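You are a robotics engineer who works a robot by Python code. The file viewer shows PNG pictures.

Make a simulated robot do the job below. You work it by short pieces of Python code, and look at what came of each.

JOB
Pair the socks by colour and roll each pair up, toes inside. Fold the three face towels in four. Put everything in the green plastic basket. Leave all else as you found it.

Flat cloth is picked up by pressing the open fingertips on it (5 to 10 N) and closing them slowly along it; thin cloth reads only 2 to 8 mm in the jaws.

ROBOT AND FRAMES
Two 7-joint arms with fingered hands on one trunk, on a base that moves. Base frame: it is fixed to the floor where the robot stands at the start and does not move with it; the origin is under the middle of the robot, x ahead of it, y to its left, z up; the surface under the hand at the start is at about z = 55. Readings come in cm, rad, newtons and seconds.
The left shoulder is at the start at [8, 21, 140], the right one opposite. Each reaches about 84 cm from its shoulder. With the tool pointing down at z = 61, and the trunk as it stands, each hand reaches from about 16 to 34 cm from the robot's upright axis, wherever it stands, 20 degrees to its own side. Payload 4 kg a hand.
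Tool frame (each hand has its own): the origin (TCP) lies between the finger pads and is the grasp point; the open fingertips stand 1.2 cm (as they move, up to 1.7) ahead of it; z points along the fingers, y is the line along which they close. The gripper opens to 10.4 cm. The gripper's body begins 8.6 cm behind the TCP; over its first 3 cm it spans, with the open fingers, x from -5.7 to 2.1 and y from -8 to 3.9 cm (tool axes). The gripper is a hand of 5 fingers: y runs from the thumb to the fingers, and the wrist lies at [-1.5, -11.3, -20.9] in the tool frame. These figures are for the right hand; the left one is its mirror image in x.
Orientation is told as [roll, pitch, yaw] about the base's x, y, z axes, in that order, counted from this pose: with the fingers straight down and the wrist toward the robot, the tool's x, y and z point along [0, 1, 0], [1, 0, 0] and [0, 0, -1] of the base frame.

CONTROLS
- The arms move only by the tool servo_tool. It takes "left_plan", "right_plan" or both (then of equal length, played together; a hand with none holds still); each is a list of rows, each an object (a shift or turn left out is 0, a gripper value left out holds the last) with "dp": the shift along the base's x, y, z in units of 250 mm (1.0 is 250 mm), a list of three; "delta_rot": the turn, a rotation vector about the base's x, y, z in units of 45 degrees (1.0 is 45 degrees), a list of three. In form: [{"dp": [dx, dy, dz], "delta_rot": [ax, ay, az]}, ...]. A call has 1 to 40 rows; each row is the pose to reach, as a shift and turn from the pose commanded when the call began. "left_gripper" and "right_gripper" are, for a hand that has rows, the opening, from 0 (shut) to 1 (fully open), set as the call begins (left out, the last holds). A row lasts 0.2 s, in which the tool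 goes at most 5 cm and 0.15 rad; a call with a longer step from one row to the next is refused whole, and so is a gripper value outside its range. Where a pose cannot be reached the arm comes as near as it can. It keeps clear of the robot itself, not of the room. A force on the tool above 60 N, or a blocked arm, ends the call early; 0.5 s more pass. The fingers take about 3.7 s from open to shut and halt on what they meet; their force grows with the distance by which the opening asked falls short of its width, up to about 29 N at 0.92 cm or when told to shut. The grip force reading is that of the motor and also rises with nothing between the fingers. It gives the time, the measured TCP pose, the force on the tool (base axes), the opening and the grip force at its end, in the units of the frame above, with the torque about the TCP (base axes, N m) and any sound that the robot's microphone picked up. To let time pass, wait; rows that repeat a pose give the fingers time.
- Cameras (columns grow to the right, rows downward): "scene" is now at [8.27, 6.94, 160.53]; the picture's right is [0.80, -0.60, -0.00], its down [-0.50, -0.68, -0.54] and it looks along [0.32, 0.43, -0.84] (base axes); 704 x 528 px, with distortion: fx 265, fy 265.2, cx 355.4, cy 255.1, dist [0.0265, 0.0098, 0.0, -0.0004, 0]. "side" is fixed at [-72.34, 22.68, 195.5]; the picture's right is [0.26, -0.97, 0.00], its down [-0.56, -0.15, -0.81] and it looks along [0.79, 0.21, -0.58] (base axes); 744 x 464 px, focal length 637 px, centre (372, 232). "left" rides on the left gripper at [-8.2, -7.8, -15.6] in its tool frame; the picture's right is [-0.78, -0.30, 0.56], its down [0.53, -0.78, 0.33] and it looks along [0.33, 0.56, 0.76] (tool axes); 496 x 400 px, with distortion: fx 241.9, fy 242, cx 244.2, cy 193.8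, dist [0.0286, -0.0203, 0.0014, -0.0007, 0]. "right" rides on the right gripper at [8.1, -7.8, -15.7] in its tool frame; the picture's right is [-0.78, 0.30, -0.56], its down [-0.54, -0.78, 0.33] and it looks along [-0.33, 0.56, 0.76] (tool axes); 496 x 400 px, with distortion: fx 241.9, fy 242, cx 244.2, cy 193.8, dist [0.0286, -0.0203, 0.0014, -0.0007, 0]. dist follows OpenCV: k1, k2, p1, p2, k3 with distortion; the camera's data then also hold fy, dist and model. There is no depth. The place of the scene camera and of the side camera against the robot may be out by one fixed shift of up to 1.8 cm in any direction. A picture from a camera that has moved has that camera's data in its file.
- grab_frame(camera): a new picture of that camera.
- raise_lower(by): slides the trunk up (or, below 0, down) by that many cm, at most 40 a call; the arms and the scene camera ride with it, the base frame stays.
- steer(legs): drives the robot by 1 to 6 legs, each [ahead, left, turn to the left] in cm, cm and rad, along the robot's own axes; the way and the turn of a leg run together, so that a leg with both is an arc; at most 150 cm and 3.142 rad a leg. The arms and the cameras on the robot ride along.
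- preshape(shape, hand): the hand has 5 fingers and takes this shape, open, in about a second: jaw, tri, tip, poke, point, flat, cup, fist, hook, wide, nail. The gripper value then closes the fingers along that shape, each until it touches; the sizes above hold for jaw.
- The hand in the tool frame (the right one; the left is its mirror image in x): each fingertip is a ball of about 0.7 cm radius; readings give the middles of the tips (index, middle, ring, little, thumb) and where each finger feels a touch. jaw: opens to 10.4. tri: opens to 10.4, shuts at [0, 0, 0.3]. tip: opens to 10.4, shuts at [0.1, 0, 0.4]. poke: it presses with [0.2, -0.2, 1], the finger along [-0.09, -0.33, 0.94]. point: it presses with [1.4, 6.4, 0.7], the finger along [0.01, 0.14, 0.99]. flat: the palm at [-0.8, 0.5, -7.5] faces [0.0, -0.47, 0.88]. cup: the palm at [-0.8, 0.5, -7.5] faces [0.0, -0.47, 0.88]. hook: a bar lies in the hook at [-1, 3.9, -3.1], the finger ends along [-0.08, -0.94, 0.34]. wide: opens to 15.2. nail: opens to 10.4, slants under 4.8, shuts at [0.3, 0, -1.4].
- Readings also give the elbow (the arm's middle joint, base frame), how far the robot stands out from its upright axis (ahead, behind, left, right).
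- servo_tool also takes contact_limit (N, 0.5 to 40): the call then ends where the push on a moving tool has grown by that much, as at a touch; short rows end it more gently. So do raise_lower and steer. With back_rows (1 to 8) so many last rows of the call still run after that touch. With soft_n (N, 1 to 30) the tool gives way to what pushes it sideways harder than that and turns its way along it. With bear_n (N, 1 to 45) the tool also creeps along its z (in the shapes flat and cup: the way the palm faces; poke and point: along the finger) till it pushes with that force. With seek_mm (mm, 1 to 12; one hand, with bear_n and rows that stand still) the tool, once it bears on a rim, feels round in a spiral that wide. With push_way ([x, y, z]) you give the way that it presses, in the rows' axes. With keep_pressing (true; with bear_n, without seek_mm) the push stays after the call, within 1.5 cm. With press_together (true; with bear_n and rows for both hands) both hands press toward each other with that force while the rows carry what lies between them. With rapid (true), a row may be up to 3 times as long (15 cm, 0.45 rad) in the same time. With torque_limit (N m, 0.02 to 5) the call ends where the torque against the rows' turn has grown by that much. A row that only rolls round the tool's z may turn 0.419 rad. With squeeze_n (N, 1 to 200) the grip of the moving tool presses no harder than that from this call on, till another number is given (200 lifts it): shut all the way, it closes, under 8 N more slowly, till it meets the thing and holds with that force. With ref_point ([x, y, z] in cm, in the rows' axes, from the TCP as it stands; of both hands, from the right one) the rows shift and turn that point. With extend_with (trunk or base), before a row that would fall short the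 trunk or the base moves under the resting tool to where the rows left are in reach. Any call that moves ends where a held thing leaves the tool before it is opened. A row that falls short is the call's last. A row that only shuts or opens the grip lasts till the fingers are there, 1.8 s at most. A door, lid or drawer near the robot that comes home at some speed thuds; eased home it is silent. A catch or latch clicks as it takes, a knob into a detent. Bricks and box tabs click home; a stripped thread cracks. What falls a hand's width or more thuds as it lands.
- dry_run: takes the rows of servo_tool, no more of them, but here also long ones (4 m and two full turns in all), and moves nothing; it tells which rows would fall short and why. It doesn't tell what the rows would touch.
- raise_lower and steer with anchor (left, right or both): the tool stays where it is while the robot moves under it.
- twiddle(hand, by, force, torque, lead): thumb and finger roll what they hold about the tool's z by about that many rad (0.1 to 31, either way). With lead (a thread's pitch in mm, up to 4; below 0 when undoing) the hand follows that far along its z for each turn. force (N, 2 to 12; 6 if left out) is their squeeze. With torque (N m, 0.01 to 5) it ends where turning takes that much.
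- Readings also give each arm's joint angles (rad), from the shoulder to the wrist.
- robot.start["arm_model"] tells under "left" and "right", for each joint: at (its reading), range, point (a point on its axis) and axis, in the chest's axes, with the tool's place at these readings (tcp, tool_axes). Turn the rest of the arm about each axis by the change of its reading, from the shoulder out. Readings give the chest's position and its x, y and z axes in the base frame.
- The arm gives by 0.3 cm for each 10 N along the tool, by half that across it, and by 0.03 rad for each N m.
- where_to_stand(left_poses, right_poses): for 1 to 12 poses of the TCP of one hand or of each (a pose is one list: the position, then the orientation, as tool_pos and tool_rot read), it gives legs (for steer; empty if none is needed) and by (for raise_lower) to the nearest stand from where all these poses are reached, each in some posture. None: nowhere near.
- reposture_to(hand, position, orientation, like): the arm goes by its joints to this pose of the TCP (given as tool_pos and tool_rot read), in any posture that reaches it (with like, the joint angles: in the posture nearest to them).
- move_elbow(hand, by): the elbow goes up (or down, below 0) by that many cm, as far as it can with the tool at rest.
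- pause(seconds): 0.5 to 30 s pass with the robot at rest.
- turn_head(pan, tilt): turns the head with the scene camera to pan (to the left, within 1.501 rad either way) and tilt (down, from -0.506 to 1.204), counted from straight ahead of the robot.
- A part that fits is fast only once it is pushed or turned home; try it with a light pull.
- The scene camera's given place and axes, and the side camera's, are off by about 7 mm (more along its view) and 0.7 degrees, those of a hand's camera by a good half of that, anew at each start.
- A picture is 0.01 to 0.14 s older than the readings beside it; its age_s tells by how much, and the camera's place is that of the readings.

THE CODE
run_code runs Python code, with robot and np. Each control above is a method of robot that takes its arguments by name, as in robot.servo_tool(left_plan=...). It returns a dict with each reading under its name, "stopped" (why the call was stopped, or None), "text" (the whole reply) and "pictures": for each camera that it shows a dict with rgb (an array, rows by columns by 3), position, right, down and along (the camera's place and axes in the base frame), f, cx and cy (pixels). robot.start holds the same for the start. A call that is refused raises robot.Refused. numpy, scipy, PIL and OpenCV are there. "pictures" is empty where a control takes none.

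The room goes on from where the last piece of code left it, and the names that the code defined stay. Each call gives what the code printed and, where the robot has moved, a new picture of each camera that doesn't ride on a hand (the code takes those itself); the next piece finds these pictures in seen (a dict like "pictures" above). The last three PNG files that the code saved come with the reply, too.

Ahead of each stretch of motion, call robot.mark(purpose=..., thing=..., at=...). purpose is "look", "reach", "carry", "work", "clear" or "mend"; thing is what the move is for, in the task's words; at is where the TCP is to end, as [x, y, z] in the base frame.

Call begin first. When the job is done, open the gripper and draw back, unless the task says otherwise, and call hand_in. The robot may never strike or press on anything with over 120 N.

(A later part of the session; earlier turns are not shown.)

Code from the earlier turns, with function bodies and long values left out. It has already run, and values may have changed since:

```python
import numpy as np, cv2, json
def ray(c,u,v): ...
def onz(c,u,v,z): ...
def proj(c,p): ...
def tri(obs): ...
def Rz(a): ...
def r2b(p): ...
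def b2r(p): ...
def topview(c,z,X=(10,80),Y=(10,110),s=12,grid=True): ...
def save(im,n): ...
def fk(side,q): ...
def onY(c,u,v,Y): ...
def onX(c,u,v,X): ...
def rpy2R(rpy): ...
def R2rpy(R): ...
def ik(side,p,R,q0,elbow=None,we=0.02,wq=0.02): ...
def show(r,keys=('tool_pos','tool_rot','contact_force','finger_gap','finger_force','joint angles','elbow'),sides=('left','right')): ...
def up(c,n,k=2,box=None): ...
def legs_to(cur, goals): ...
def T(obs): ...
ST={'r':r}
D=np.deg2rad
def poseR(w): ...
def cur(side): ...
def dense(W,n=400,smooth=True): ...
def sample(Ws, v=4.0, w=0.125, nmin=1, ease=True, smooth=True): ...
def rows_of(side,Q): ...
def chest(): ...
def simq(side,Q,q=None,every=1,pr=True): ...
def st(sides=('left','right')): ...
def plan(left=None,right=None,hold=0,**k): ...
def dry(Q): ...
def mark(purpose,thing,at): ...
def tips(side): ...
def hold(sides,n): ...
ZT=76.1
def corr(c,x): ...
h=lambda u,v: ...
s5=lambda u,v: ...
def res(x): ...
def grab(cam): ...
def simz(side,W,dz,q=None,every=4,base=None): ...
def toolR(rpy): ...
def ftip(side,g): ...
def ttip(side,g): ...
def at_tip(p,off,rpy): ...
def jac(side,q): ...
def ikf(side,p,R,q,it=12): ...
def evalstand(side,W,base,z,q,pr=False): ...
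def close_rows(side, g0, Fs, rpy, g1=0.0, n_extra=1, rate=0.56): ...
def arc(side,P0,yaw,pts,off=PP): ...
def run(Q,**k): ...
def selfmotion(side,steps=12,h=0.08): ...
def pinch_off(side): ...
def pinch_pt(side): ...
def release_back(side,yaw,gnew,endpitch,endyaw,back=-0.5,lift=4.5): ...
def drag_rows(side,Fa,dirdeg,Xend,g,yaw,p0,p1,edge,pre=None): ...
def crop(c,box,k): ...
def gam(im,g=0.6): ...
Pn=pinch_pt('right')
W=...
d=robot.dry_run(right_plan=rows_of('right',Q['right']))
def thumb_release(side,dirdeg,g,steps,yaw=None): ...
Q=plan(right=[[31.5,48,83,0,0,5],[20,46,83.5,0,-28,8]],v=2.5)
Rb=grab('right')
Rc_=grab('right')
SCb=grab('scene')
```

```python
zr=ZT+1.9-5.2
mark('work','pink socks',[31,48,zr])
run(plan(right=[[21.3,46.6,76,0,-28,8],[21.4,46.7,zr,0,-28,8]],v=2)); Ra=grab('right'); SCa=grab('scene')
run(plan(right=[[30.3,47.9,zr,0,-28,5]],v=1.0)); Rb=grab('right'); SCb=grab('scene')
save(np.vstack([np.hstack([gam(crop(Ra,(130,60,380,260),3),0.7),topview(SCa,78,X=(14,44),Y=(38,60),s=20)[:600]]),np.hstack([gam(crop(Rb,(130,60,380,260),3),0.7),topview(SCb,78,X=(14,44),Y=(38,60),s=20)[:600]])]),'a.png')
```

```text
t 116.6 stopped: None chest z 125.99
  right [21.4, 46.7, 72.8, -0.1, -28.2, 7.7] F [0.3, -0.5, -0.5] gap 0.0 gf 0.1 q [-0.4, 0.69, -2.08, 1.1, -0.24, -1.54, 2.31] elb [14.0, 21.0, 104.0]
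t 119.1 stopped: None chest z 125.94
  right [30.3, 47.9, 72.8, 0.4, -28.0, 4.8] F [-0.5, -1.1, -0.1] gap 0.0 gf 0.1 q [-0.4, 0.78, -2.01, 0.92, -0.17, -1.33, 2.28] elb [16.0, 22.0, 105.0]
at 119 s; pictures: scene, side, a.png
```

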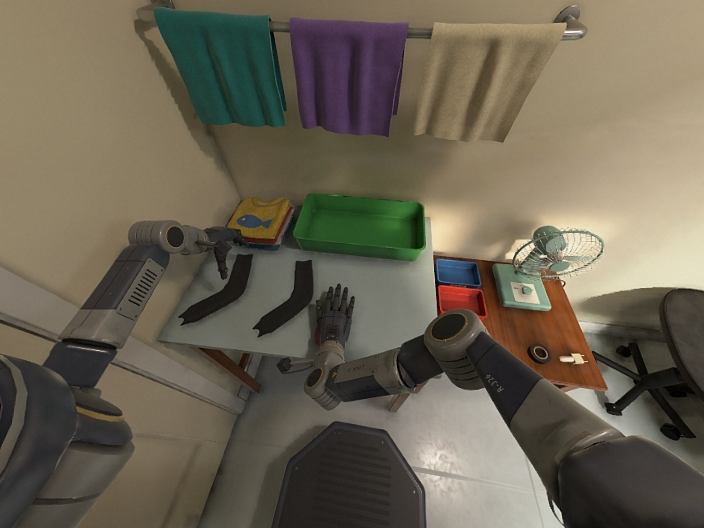

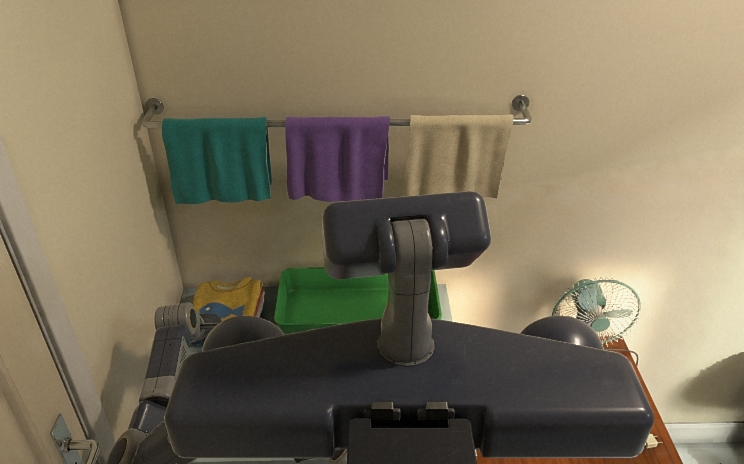

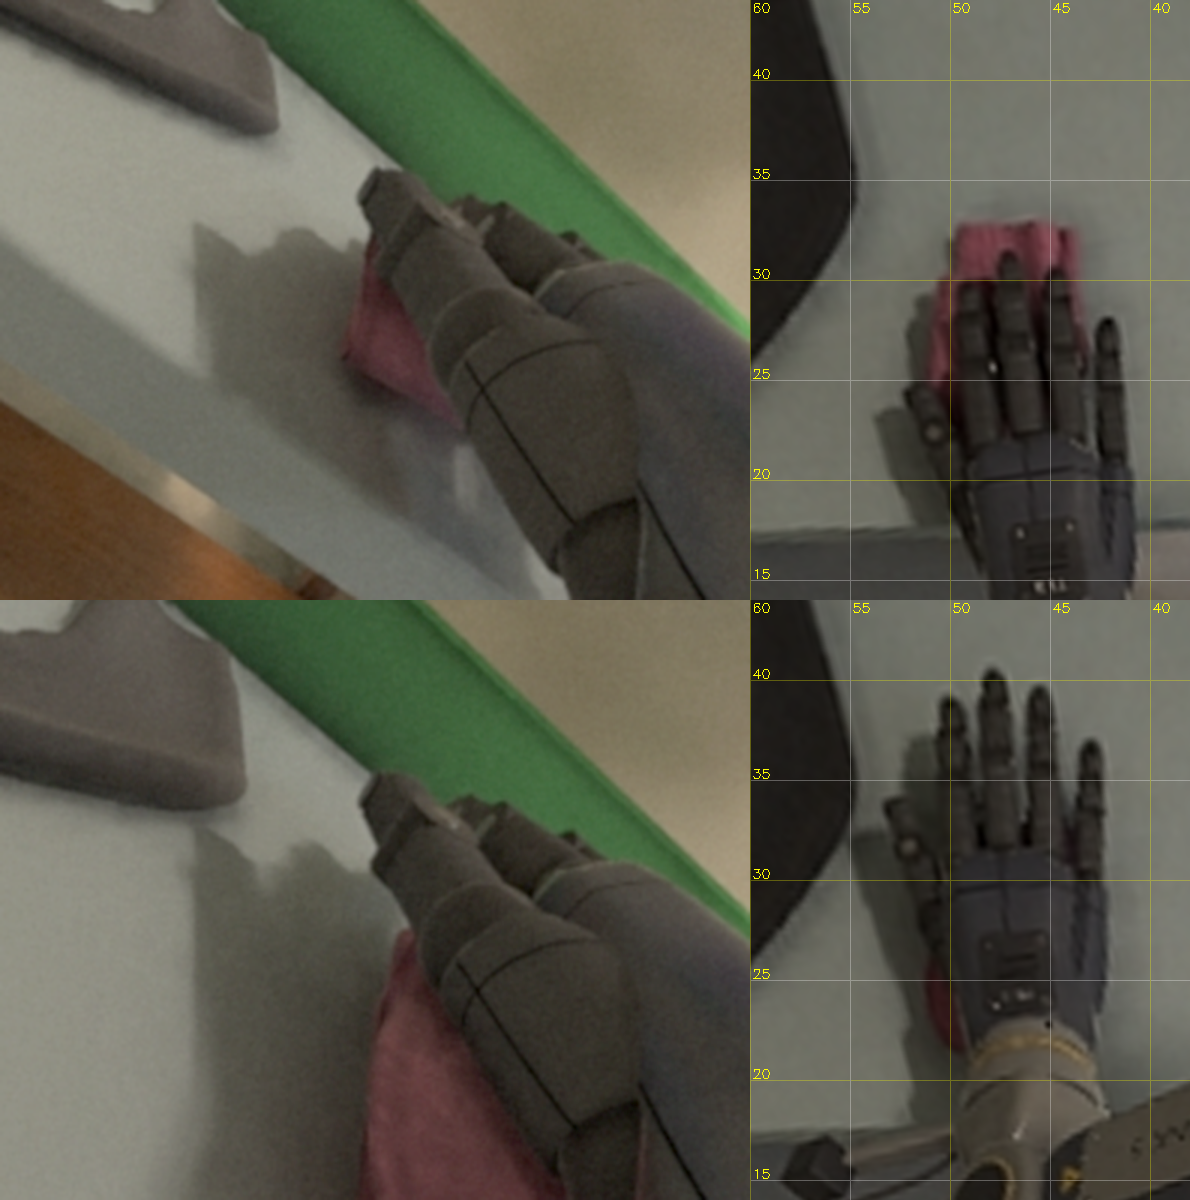

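```python
z33=lambda h: ZT+h-5.77
mark('work','pink socks',[30,47.5,z33(1.35)])
run(plan(right=[[25,47,z33(2.4),0,-31,7],[22.2,46.8,z33(2.0),0,-33,8],[22.2,46.8,z33(1.35),0,-33,8]],v=1.6),quiet=False); print(b2r(tips('right')).round(1)); Ra=grab('right'); SCa=grab('scene')
run(plan(right=[[29.2,47.7,z33(1.35),0,-33,6]],v=1.0)); Rb=grab('right'); SCb=grab('scene')
save(np.vstack([np.hstack([gam(crop(Ra,(130,60,380,260),3),0.7),topview(SCa,78,X=(14,44),Y=(38,60),s=20)[:600]]),np.hstack([gam(crop(Rb,(130,60,380,260),3),0.7),topview(SCb,78,X=(14,44),Y=(38,60),s=20)[:600]])]),'a.png')
```

```text
t 121.0 stopped: None chest z 125.92
  right [22.2, 46.9, 71.7, 0.0, -33.0, 8.0] F [0.1, -0.0, -0.2] gap 0.0 gf 0.2 q [-0.49, 0.67, -2.08, 0.97, -0.26, -1.54, 2.39] elb [13.0, 23.0, 103.0]
[[28.7 49.  79. ]
 [30.1 46.9 79.2]
 [29.5 44.6 79.1]
 [27.2 42.1 78.7]
 [23.8 51.1 78.7]]
t 123.1 stopped: None chest z 125.88
  right [29.2, 47.7, 71.6, -0.3, -33.1, 6.2] F [-2.2, 0.5, -0.3] gap 0.0 gf 0.2 q [-0.49, 0.73, -2.03, 0.82, -0.23, -1.38, 2.36] elb [14.0, 23.0, 104.0]
at 123 s; pictures: scene, side, a.png
```

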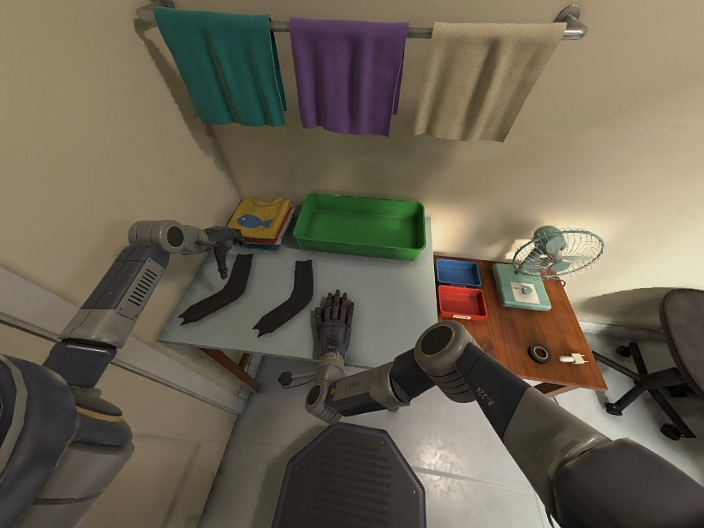

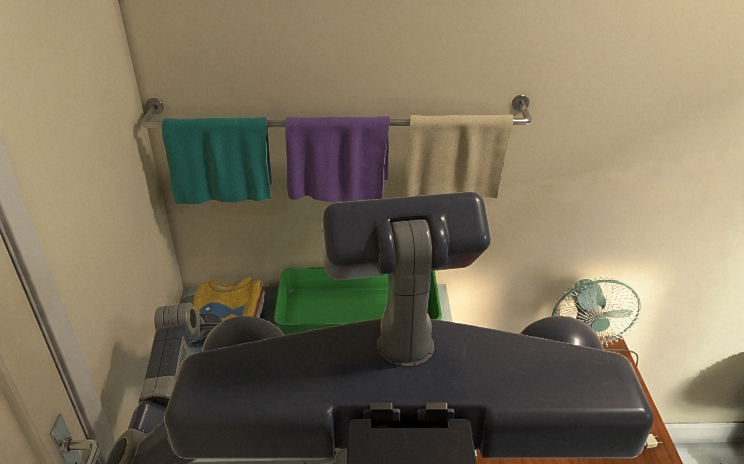

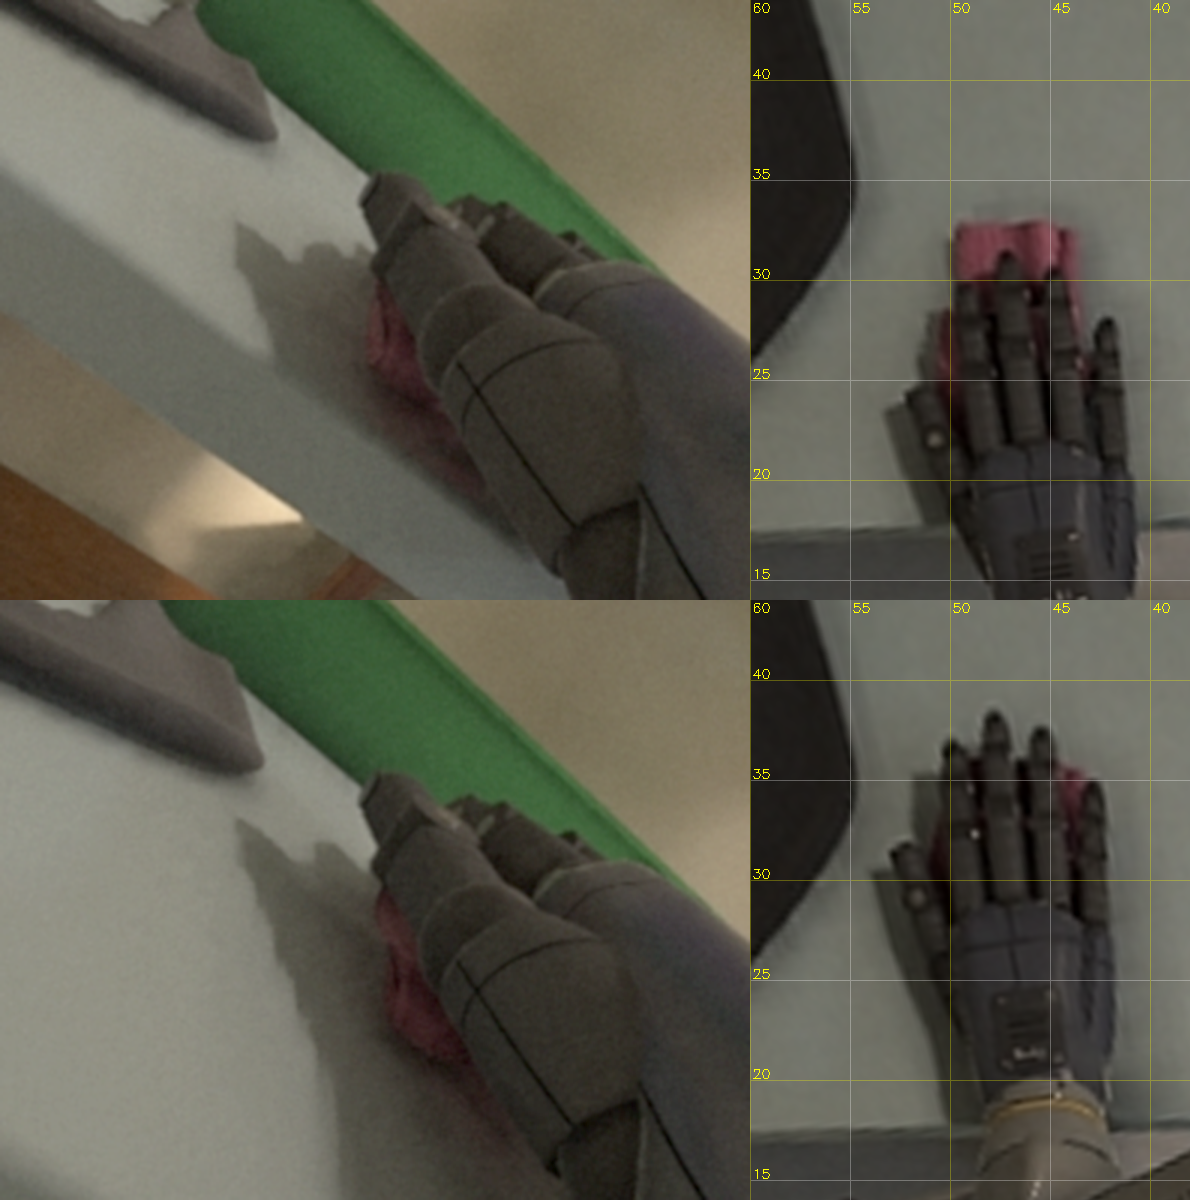

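```python
print(ST['r']['right_fingertips'])
Q=plan(right=[[30.2,47.8,z33(1.65),0,-33,6],[39.5,48.2,z33(1.65),0,-33,3]],v=1.0,smooth=False)
d=robot.dry_run(right_plan=rows_of('right',Q['right'])); print(d['text'][:200])
if d['text'].startswith('every'):
    mark('work','pink socks',Q['right'][-1])
    run(Q); Rb=grab('right'); SCb=grab('scene')
    save(np.hstack([gam(crop(Rb,(130,90,430,330),2.5),0.7),topview(SCb,78,X=(22,52),Y=(38,60),s=20)[:600]]),'a.png')
```

```text
[[1.18, 9.57, -2.46], [-1.12, 10.6, -2.0], [-3.28, 9.8, -2.39], [-5.44, 7.41, -3.43], [3.99, 5.62, -4.72]]
every row is in reach
right fingertips at the last pose, as now bent (base frame): [[32.0, 59.7, 79.2], [33.7, 58.0, 79.4], [33.5, 55.7, 79.3], [31.7, 52.8, 78.9], [26.8, 61.1, 79.0]]
t 125.9 stopped: None chest z 125.96
  right [39.5, 48.2, 72.0, 0.3, -32.6, 2.8] F [-1.5, -0.0, -0.8] gap 0.0 gf 0.1 q [-0.56, 0.79, -1.93, 0.49, -0.17, -1.08, 2.34] elb [14.0, 25.0, 105.0]
at 126 s; pictures: scene, side, a.png
```

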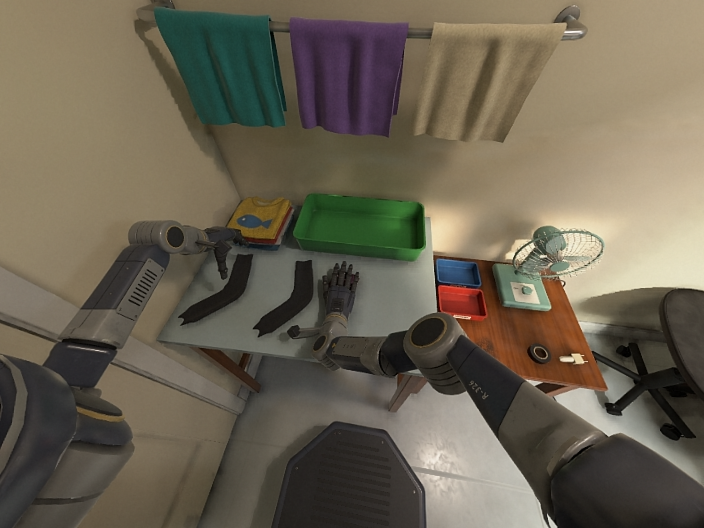

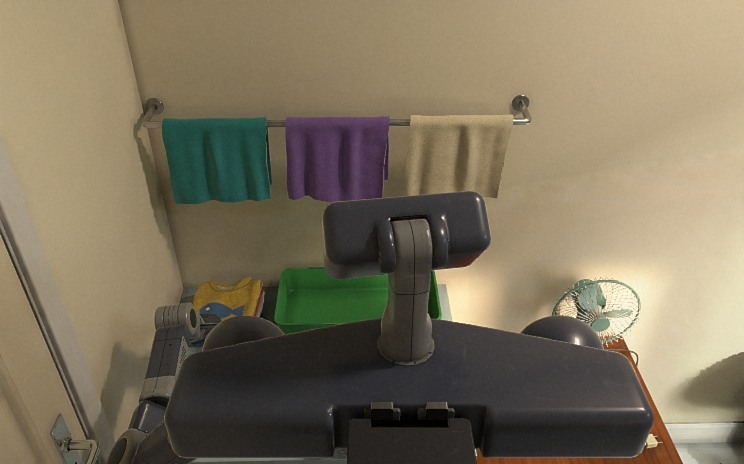

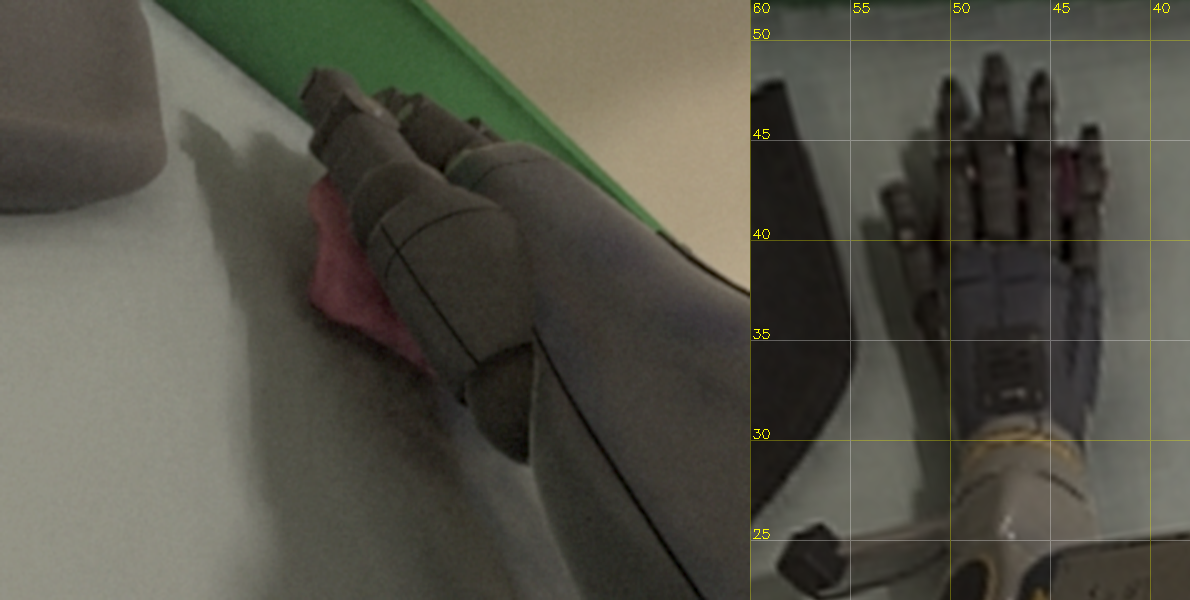

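```python
FT=np.array([-1.1,10.4,-2.1])  # middle of the flat hand's three long finger tips
mark('mend','pink socks',[32,47,76])
W=[list(cur('right')+[-0.5,0,3,0,5,0]),at_tip([39,47,83.5],FT,[0,-14,3])]
run(plan(right=W,v=2.5)); print(b2r(tips('right')).round(1))
Rb=grab('right'); SCb=grab('scene')
save(np.hstack([gam(crop(Rb,(130,60,380,260),3),0.7),topview(SCb,77.5,X=(22,52),Y=(38,60),s=20)[:600],topview(Rb,77.5,X=(22,52),Y=(38,60),s=20)[:600]]),'a.png')
```

```text
t 128.0 stopped: None chest z 125.91
  right [29.4, 47.6, 79.0, 0.0, -14.3, 3.0] F [0.7, -1.0, 0.9] gap 0.0 gf 0.1 q [-0.2, 0.93, -1.92, 1.28, 0.08, -1.38, 2.0] elb [19.0, 18.0, 109.0]
[[38.  49.2 83.7]
 [39.2 47.  83.5]
 [38.4 44.8 83.7]
 [36.1 42.4 84.4]
 [33.4 51.8 84.9]]
at 128 s; pictures: scene, side, a.png
```

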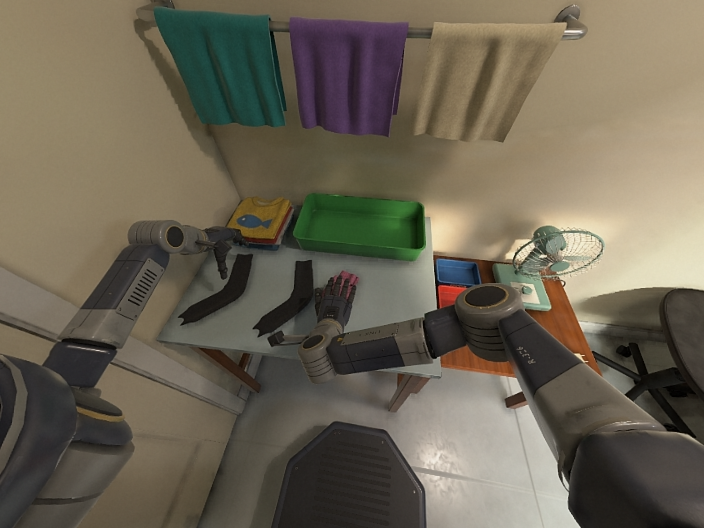

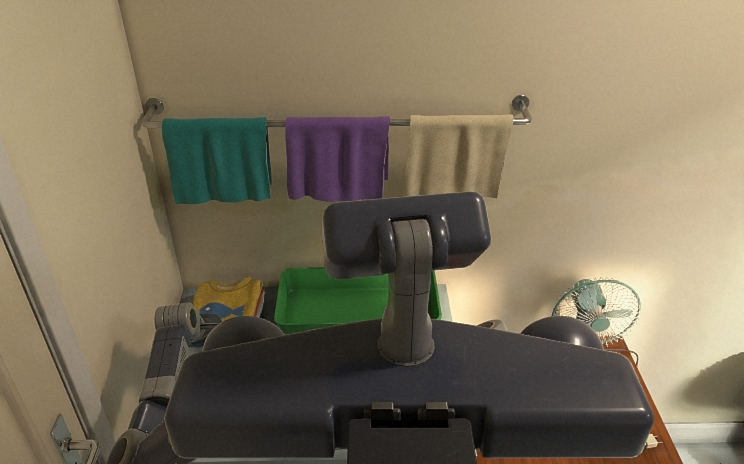

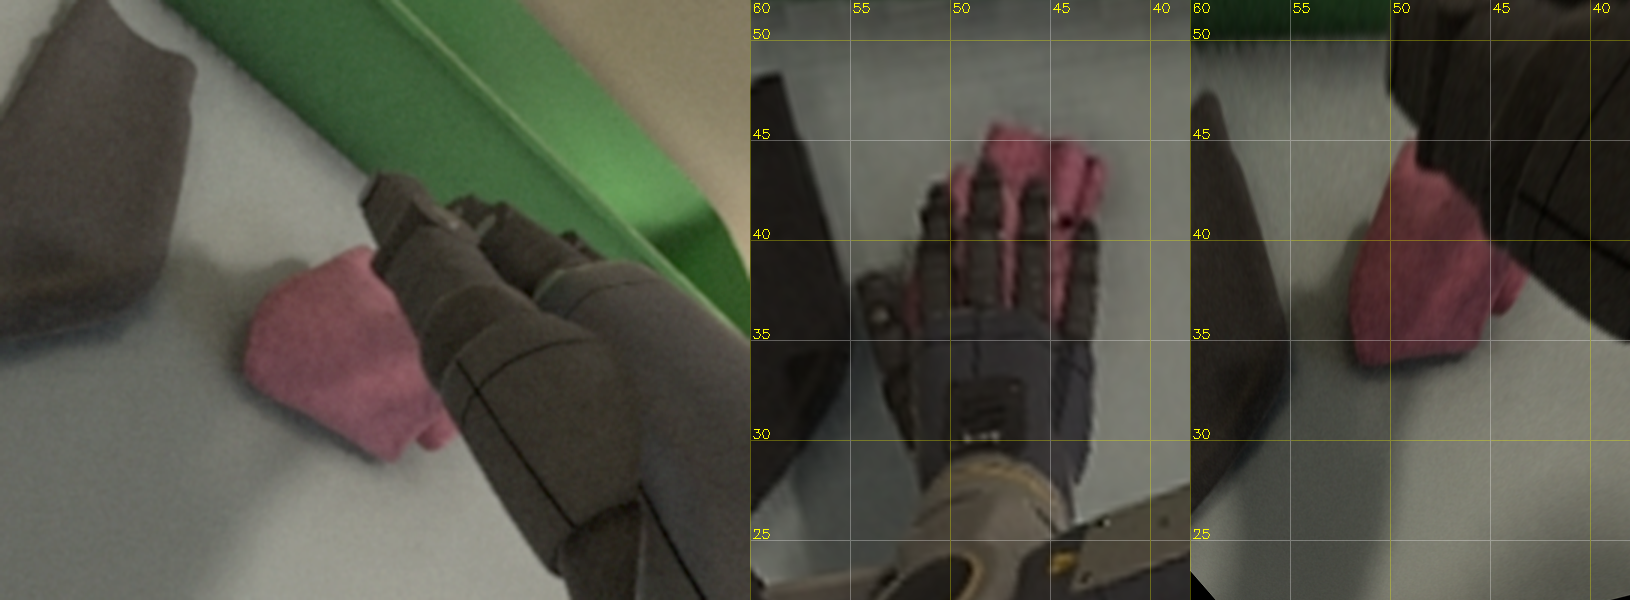

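```python
mark('carry','pink socks',[28,28,74])
rp=[0,-10,3]
W=[at_tip([39.2,47.6,80],FT,rp),at_tip([39.2,47.6,77.95],FT,rp)]
Qa=plan(right=W,v=1.8)['right']
Qb=sample({'right':[W[-1],at_tip([37.5,27.5,77.95],FT,[0,-10,8])]},v=2.6)['right']
Qc=sample({'right':[Qb[-1],Qb[-1]+[0,-0.5,4,0,3,0],[31,16,92,0,0,25]]},v=3.5)['right']
run({'right':np.vstack([Qa,Qb,Qc])})
ST['r']=robot.preshape(shape='jaw',hand='right'); st()
SCb=grab('scene'); Lb=grab('left')
save(np.vstack([topview(SCb,76.6,X=(14,54),Y=(16,96),s=14),topview(Lb,76.6,X=(14,54),Y=(16,96),s=14)]),'a.png')
```

```text
t 134.3 stopped: None chest z 125.93
  right [31.0, 16.0, 92.0, -0.3, 0.0, 25.0] F [-1.5, -0.2, -0.3] gap 0.0 gf 0.0 q [0.39, 0.13, -0.21, 1.98, 0.38, -1.55, -0.51] elb [-3.0, 14.0, 96.0]
t 135.2 stopped: None chest z 125.93
  left [39.0, 76.9, 87.0, -0.2, 0.1, -3.3] F [0.3, -1.3, -0.6] gap 10.37 gf 0.0 q [1.33, 0.79, -1.29, 1.39, 0.86, -1.0, -0.17] elb [-2.0, 78.0, 104.0]
  right [31.0, 16.0, 92.0, -0.3, 0.0, 24.9] F [-1.4, -0.2, -0.5] gap 9.95 gf 0.0 q [0.39, 0.13, -0.21, 1.98, 0.38, -1.55, -0.51] elb [-3.0, 14.0, 96.0]
at 135 s; pictures: scene, side, a.png
```

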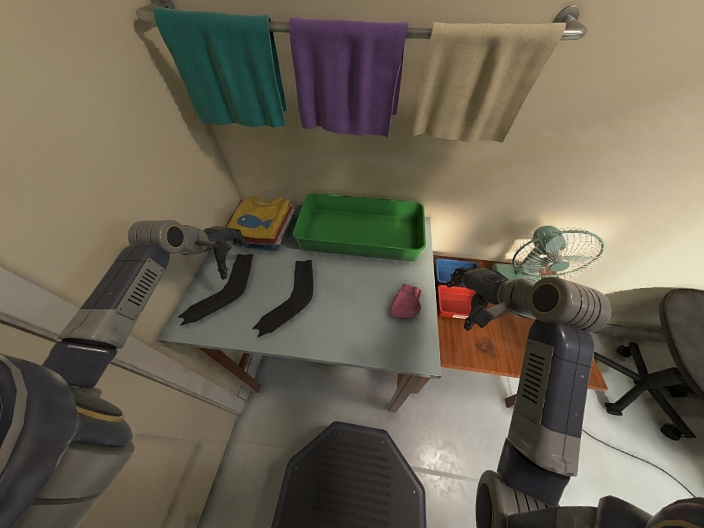

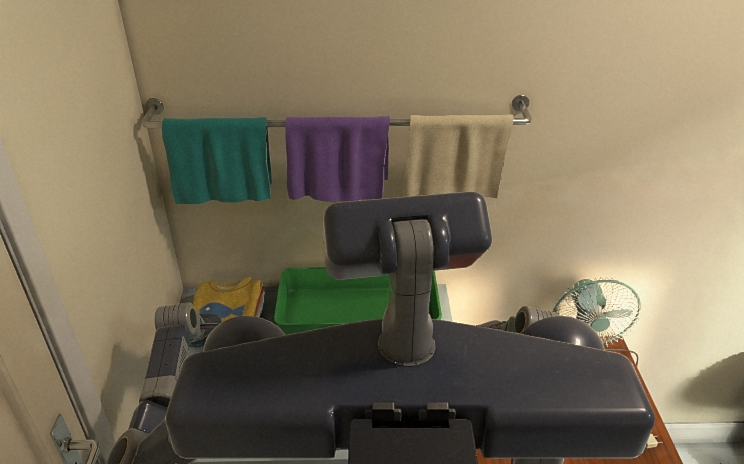

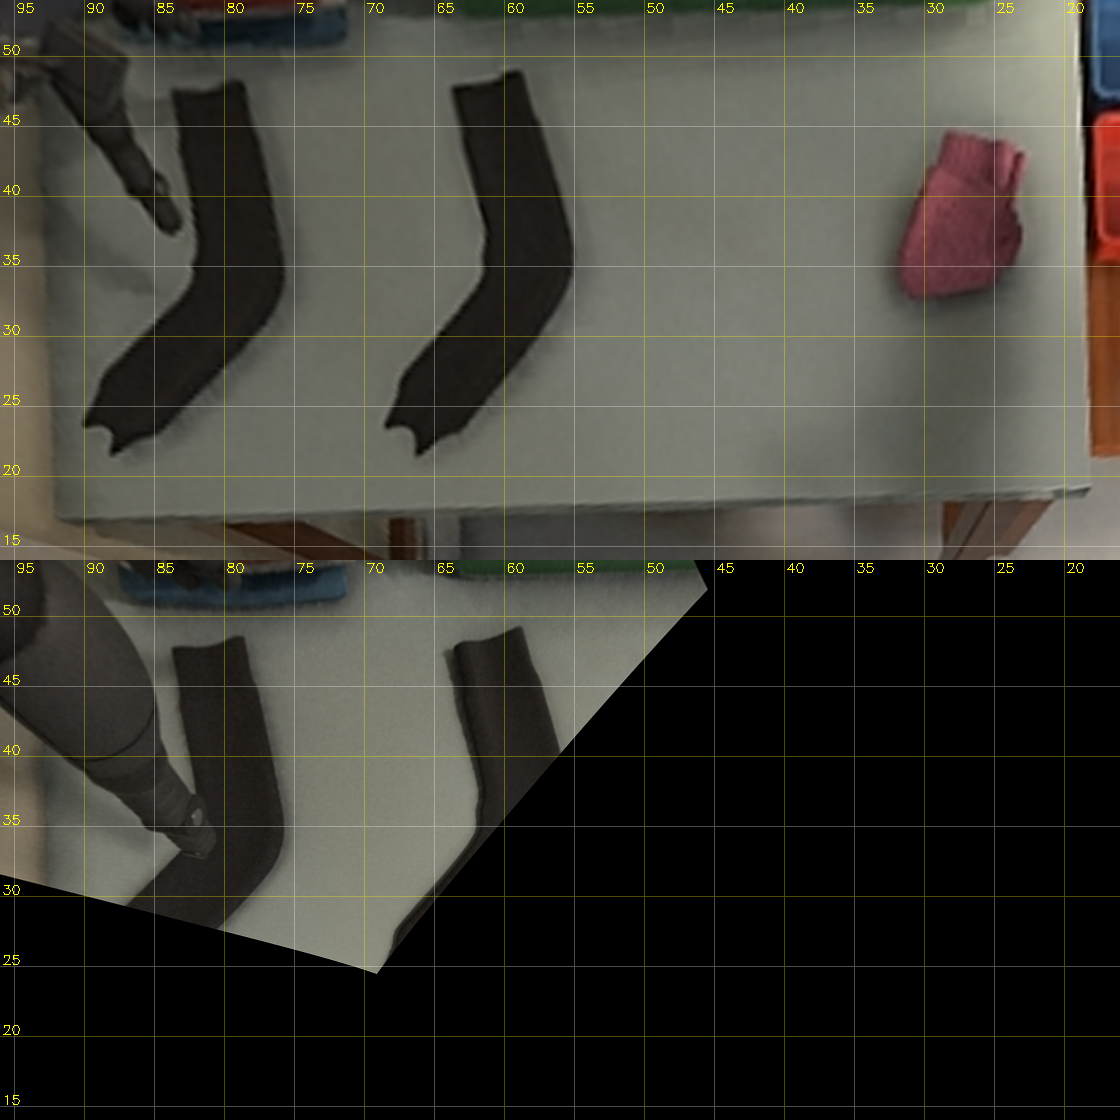

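```python
W=[[35,80.3,80,0,-1,-8],[35,80.3,77.3,0,-1,-8],[35,69.3,77.3,0,-1,-8],[31,71.5,80,0,0,-20],[25.9,74.7,79.5,0,0,-35],[25.9,74.7,77.3,0,0,-35],[33,69,91,0,0,-35],[48,54,101,0,-10,-35],[25.7,64.4,78,0,-10,-41],[33,60,92,0,0,-55],[44,58,103,0,5,-120],[45,58,100,0,10,-143],[24,47,82,0,10,-143],[26,49,79,0,-35,-143]]
q=np.array(ST['r']['left_joint angles'])
print(evalstand('left',[cur('left')]+W,(-13.2,36,0),126,q,pr=True))
```

```text
[36. 79. 84. -0. -1. -6.] [ 1.44  0.74 -1.33  1.32  0.97 -0.93 -0.41] 0.0 [ -5.  77. 104.]
[35. 80. 79.  0. -1. -8.] [ 1.46  0.69 -1.35  1.2   1.04 -0.84 -0.6 ] 0.0 [ -5.  76. 103.]
[35. 77. 77.  0. -1. -8.] [ 1.47  0.63 -1.39  1.23  0.96 -0.8  -0.54] 0.0 [ -6.  74. 102.]
[35. 72. 77.  0. -1. -8.] [ 1.49  0.54 -1.46  1.34  0.78 -0.81 -0.39] 0.0 [ -6.  72. 100.]
[ 34.  70.  79.   0.  -1. -12.] [ 1.56  0.52 -1.51  1.44  0.77 -0.87 -0.41] 0.0 [ -7.  72. 100.]
[ 30.  72.  80.   0.   0. -23.] [ 1.7   0.62 -1.58  1.48  1.03 -0.97 -0.72] 0.0 [-10.  74. 102.]
[ 26.  75.  80.   0.   0. -34.] [ 1.79  0.7  -1.62  1.43  1.26 -1.06 -1.06] 0.0 [-12.  75. 103.]
[ 27.  74.  79.   0.   0. -35.] [ 1.76  0.69 -1.61  1.41  1.26 -1.05 -1.06] 0.0 [-11.  75. 103.]
[ 29.  73.  84.   0.   0. -35.] [ 1.68  0.75 -1.56  1.51  1.24 -1.09 -0.89] 0.0 [-10.  77. 104.]
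[ 31.  71.  88.   0.   0. -35.] [ 1.57  0.81 -1.49  1.58  1.23 -1.13 -0.74] 0.0 [ -7.  79. 105.]
[ 33.  69.  91.   0.  -0. -35.] [ 1.44  0.88 -1.42  1.61  1.23 -1.16 -0.59] 0.0 [ -4.  80. 107.]
[ 36.  66.  94.   0.  -1. -35.] [ 1.3   0.93 -1.36  1.6   1.22 -1.16 -0.48] 0.0 [ -1.  80. 108.]
[ 40.  63.  96.   0.  -3. -35.] [ 1.17  0.97 -1.31  1.57  1.21 -1.13 -0.38] 0.0 [  2.  80. 109.]
[ 43.  59.  98.   0.  -6. -35.] [ 1.03  1.01 -1.27  1.52  1.2  -1.09 -0.3 ] 0.0 [  6.  79. 110.]
[ 46.  56. 100.   0.  -8. -35.] [ 0.9   1.06 -1.22  1.46  1.18 -1.04 -0.24] 0.0 [  9.  78. 111.]
[ 47.  55. 100.   0. -10. -35.] [ 0.86  1.05 -1.22  1.44  1.16 -1.   -0.23] 0.0 [ 10.  77. 111.]
[ 44.  56.  97.   0. -10. -36.] [ 1.    0.94 -1.29  1.53  1.13 -0.98 -0.3 ] 0.0 [  6.  78. 108.]
[ 40.  58.  93.   0. -10. -36.] [ 1.15  0.83 -1.37  1.59  1.12 -0.96 -0.4 ] 0.0 [  2.  78. 106.]
[ 37.  59.  90.   0. -10. -37.] [ 1.33  0.73 -1.47  1.63  1.12 -0.95 -0.54] 0.0 [ -3.  77. 104.]
[ 34.  61.  86.   0. -10. -37.] [ 1.53  0.64 -1.59  1.64  1.14 -0.94 -0.71] 0.0 [ -7.  75. 102.]
[ 31.  62.  83.   0. -10. -38.] [ 1.73  0.59 -1.72  1.62  1.19 -0.93 -0.9 ] 0.0 [-10.  73. 101.]
[ 27.  64.  80.   0. -10. -39.] [ 1.87  0.63 -1.89  1.57  1.32 -0.86 -1.08] 1.0 [-13.  74. 102.]
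[ 27.  64.  80.   0.  -9. -43.] [ 1.86  0.66 -1.87  1.57  1.35 -0.91 -1.11] 0.0 [-13.  74. 103.]
[ 29.  62.  84.   0.  -5. -47.] [ 1.66  0.74 -1.74  1.65  1.29 -0.99 -0.91] 0.0 [ -9.  77. 104.]
[ 31.  61.  88.   0.  -2. -50.] [ 1.45  0.84 -1.6   1.67  1.29 -1.09 -0.76] 0.0 [ -5.  79. 106.]
[ 33.  60.  92.   0.   0. -56.] [ 1.24  0.96 -1.46  1.62  1.38 -1.19 -0.73] 0.0 [  1.  81. 109.]
[ 36.  59.  96.   0.   2. -67.] [ 1.06  1.09 -1.36  1.47  1.54 -1.3  -0.88] 0.0 [  6.  81. 112.]
[ 38.  59.  98.   0.   2. -78.] [ 0.91  1.19 -1.3   1.3   1.66 -1.42 -1.07] 0.0 [ 10.  80. 114.]
[ 40.  58. 100.   0.   3. -89.] [ 0.78  1.28 -1.26  1.11  1.74 -1.53 -1.27] 0.0 [ 14.  78. 117.]
[  42.   58.  102.    0.    3. -101.] [ 0.65  1.35 -1.24  0.92  1.79 -1.66 -1.48] 0.0 [ 17.  76. 119.]
[  43.   58.  103.    0.    4. -112.] [ 0.52  1.42 -1.25  0.72  1.8  -1.77 -1.71] 0.0 [ 19.  73. 121.]
[  44.   58.  103.    0.    5. -123.] [ 0.41  1.46 -1.28  0.56  1.78 -1.86 -1.94] 0.0 [ 21.  71. 122.]
[  45.   58.  102.    0.    8. -134.] [ 0.34  1.48 -1.33  0.47  1.74 -1.9  -2.14] 0.0 [ 22.  68. 123.]
[  45.   58.   99.    0.   10. -143.] [ 0.31  1.45 -1.37  0.47  1.69 -1.88 -2.29] 0.0 [ 22.  68. 122.]
[  41.   56.   96.    0.   10. -143.] [ 0.42  1.35 -1.38  0.75  1.68 -1.8  -2.15] 0.0 [ 20.  71. 119.]
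[  38.   54.   93.    0.   10. -143.] [ 0.5   1.26 -1.41  0.96  1.65 -1.74 -2.03] 0.0 [ 19.  72. 117.]
[  34.   52.   91.    0.   10. -143.] [ 0.57  1.18 -1.46  1.14  1.61 -1.67 -1.93] 0.0 [ 17.  73. 114.]
[  31.   51.   88.    0.   10. -143.] [ 0.61  1.1  -1.52  1.27  1.56 -1.6  -1.84] 0.0 [ 15.  74. 112.]
[  27.   49.   85.    0.   10. -143.] [ 0.65  1.01 -1.59  1.38  1.49 -1.54 -1.77] 0.0 [ 14.  74. 110.]
[  24.   47.   82.    0.   10. -143.] [ 0.68  0.93 -1.67  1.42  1.42 -1.46 -1.73] 0.0 [ 12.  74. 108.]
[  24.   47.   80.    0.   -1. -143.] [ 0.63  0.9  -1.61  1.19  1.58 -1.52 -1.94] 0.0 [ 12.  72. 107.]
[  25.   48.   79.    0.  -12. -143.] [ 0.54  0.89 -1.53  0.92  1.74 -1.64 -2.13] 0.0 [ 14.  70. 107.]
[  25.   48.   79.    0.  -24. -143.] [ 0.36  0.9  -1.45  0.55  1.88 -1.81 -2.35] 0.0 [ 16.  67. 107.]
[  26.   49.   79.    0.  -35. -143.] [-0.09  0.96 -1.36  0.03  2.02 -2.01 -2.78] 9.5 [ 19.  57. 108.]
(np.float64(9.5), array([0.  , 0.68, 0.68, 0.  , 0.84, 0.  , 0.22]), np.float64(0.51), 81)
at 135 s; pictures: none, as the robot has not moved
```

```python
def tryrun(Q,**k):
    d=robot.dry_run(**{s+'_plan':rows_of(s,q) for s,q in Q.items()})
    if not d['text'].startswith('every'): print('NOT RUN:',d['text'][:500]); return None
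    return run(Q,**k)
mark('reach','black sock',[35,80.3,77.3])
Qa=plan(left=[[35.3,80.1,81,0,-1,-8],[35,80.3,78.5,0,-1,-8]],v=1.6)['left']
Qb=np.array([[35,80.3,z,0,-1,-8] for z in (77.8,77.4,77.28)])
tryrun({'left':np.vstack([Qa,Qb])},lg=6.6); print(b2r(tips('left')).round(2))
mark('carry','black sock',[35,69.3,77.3])
c=cur('left'); c[2]=77.28
Q=sample({'left':[c,c+[0,-11,0,0,0,0]]},v=2.0)
tryrun(Q)
mark('reach','black sock',[25.9,74.7,77.3])
tryrun(plan(left=[[34.5,69.5,80,0,0,-10],[29.5,72.5,81.5,0,0,-24],[26.2,74.4,81,0,0,-36]],v=2.5),lg=3.8)
SCb=grab('scene'); Lb=grab('left')
save(np.hstack([topview(SCb,76.5,X=(14,54),Y=(50,90),s=18),topview(Lb,76.5,X=(14,54),Y=(50,90),s=18)]),'a.png')
```

```text
t 137.7 stopped: None chest z 125.91
  left [35.0, 80.3, 77.4, -0.1, -1.2, -7.9] F [-0.6, 0.2, 2.4] gap 6.53 gf 0.1 q [1.46, 0.67, -1.35, 1.17, 1.04, -0.81, -0.64] elb [-5.0, 75.0, 102.0]
[[38.88 79.21 77.04]
 [39.15 80.86 77.07]
 [39.45 82.43 77.47]
 [39.69 83.85 78.65]
 [30.95 80.91 76.97]]
t 139.6 stopped: None chest z 125.97
  left [35.0, 69.2, 77.3, -0.1, -1.1, -7.9] F [0.7, 0.6, 0.3] gap 4.15 gf 1.7 q [1.51, 0.46, -1.47, 1.42, 0.65, -0.84, -0.32] elb [-7.0, 70.0, 99.0]
t 140.5 stopped: stopped in row 3 (left hand): the held thing left the tool; the commanded pose is now the measured one chest z 125.93
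  left [33.1, 70.4, 80.7, 0.2, -0.2, -13.8] F [1.8, -2.4, -2.2] gap 3.66 gf 0.0 q [1.59, 0.54, -1.51, 1.53, 0.79, -0.96, -0.43] elb [-8.0, 72.0, 100.0]
at 141 s; pictures: scene, side, a.png
```

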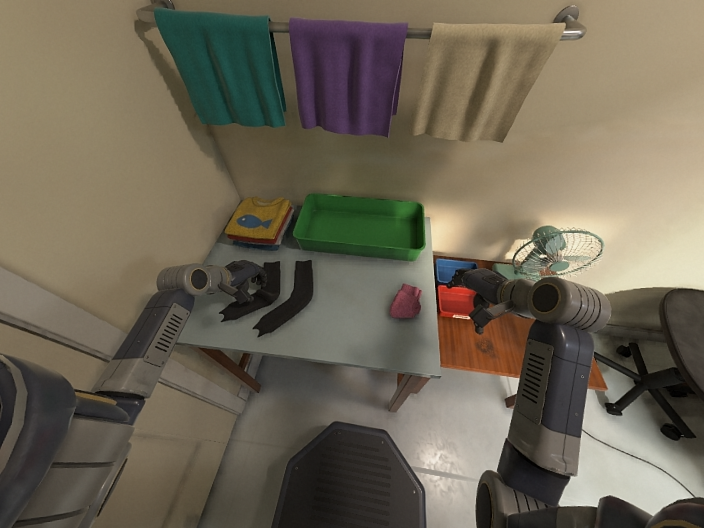

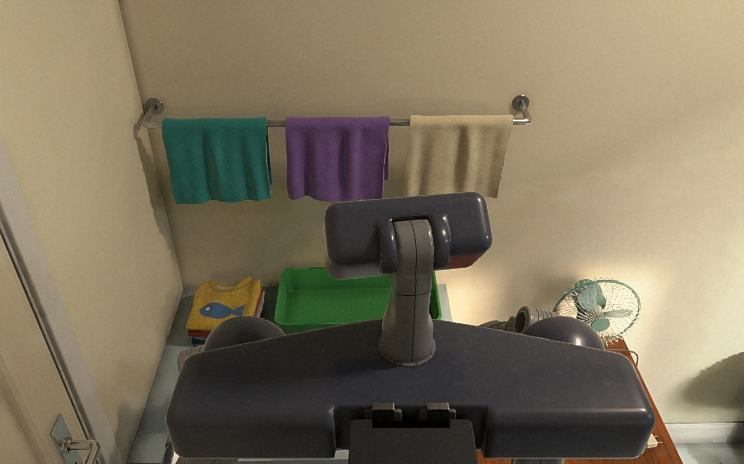

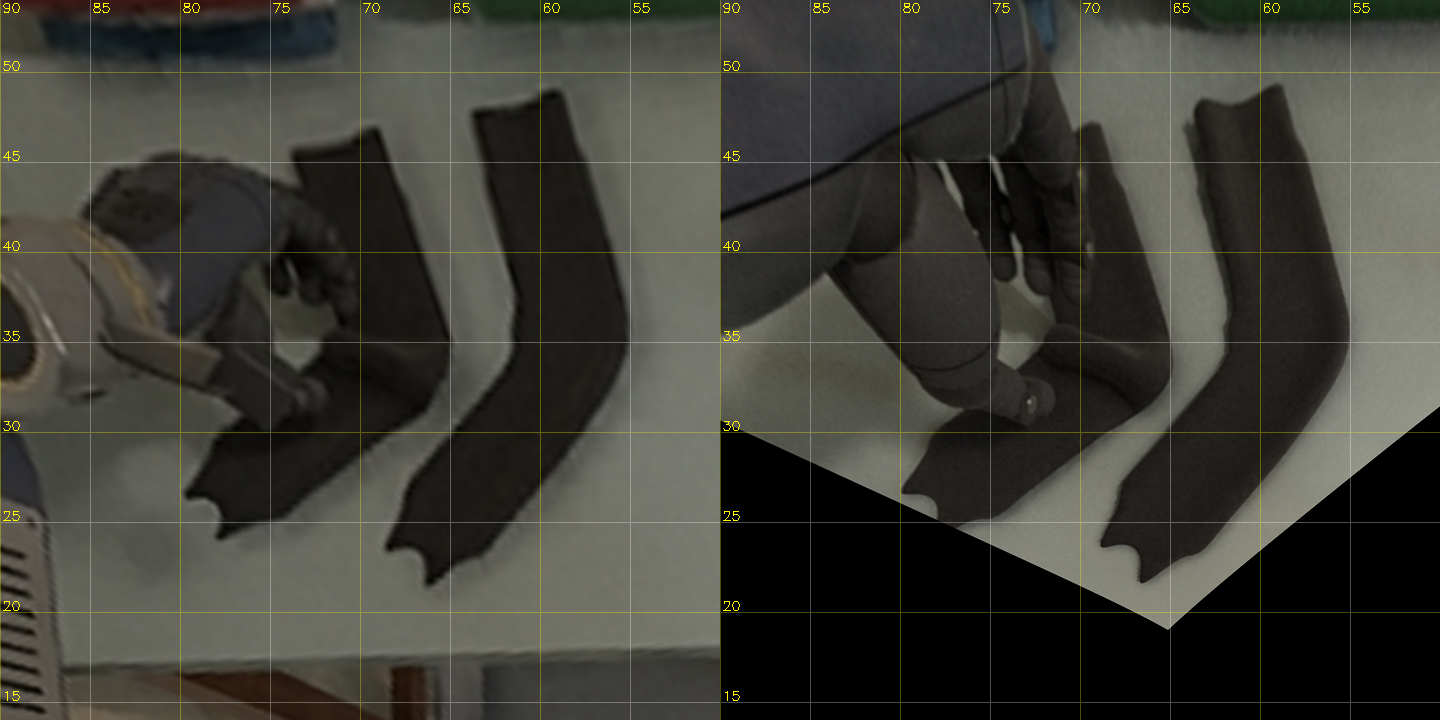

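```python
mark('reach','black sock',[27.9,75.1,77.3])
Qa=plan(left=[[29.5,73.6,81,0,0,-34],[27.9,75.1,78.6,0,0,-43]],v=2.2)['left']
Qb=np.array([[27.9,75.1,z,0,0,-43] for z in (77.9,77.5,77.3)])
r=tryrun({'left':np.vstack([Qa,Qb])},lg=3.8)
if r and not r['stopped']:
    run(hold(['left'],7),lg=0,bear_n=5,squeeze_n=10)
    Lb=grab('left'); save(gam(crop(Lb,(150,150,350,330),3),0.55),'a.png')
```

```text
t 142.6 stopped: None chest z 125.98
  left [27.9, 75.1, 77.3, -0.0, -0.1, -42.8] F [-0.3, -0.8, 1.4] gap 3.71 gf 0.1 q [1.61, 0.7, -1.5, 1.25, 1.34, -1.1, -1.28] elb [-8.0, 76.0, 103.0]
t 145.9 stopped: None chest z 125.97
  left [28.0, 75.1, 77.3, 0.1, -0.1, -42.8] F [-0.6, -0.3, 5.0] gap 0.0 gf 10.1 q [1.61, 0.7, -1.5, 1.25, 1.34, -1.1, -1.27] elb [-8.0, 76.0, 103.0]
at 146 s; pictures: scene, side, a.png
```

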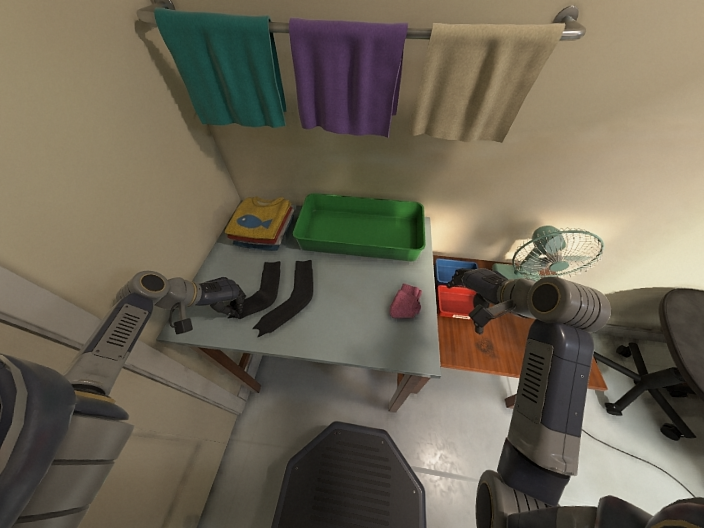

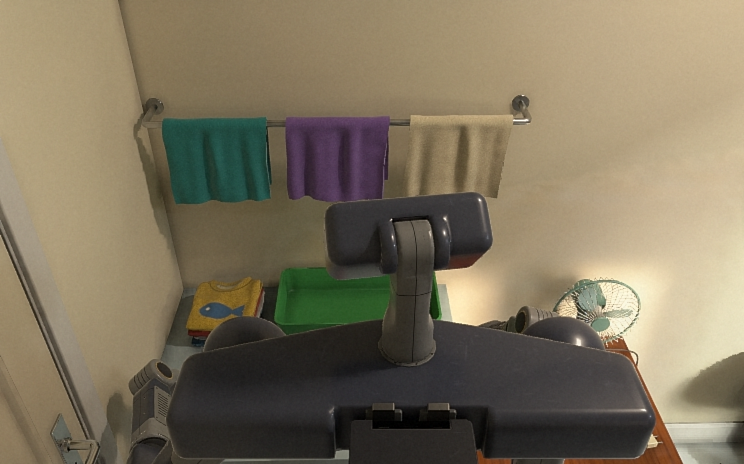

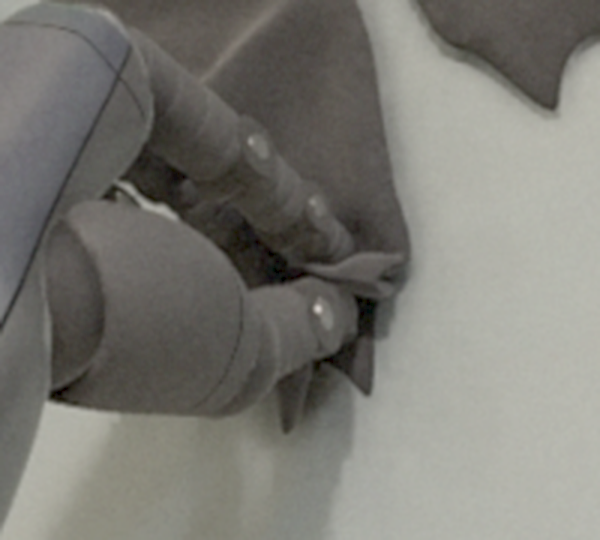

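```python
mark('carry','black sock',[25.8,64.5,78.5])
r=tryrun(plan(left=[[29.5,74,82,0,0,-43],[36,70,95,0,-3,-38],[42,64,104,0,-8,-33],[45.5,55,103,0,-10,-30]],v=3.5))
SCb=grab('scene'); Lb=grab('left'); Rb=grab('right')
save(np.hstack([gam(crop(Lb,(200,120,440,360),2.5),0.7),gam(crop(SCb,(230,170,380,320),4),0.7)]),'a.png'); up(Rb,'b.png',1.5)
```

```text
t 150.1 stopped: None chest z 125.94
  left [45.5, 55.1, 102.8, -0.2, -9.9, -30.0] F [0.9, -1.8, -1.4] gap 0.0 gf 9.9 q [0.91, 1.09, -1.23, 1.58, 1.09, -1.06, -0.02] elb [9.0, 79.0, 112.0]
at 150 s; pictures: scene, side, a.png, b.png
```

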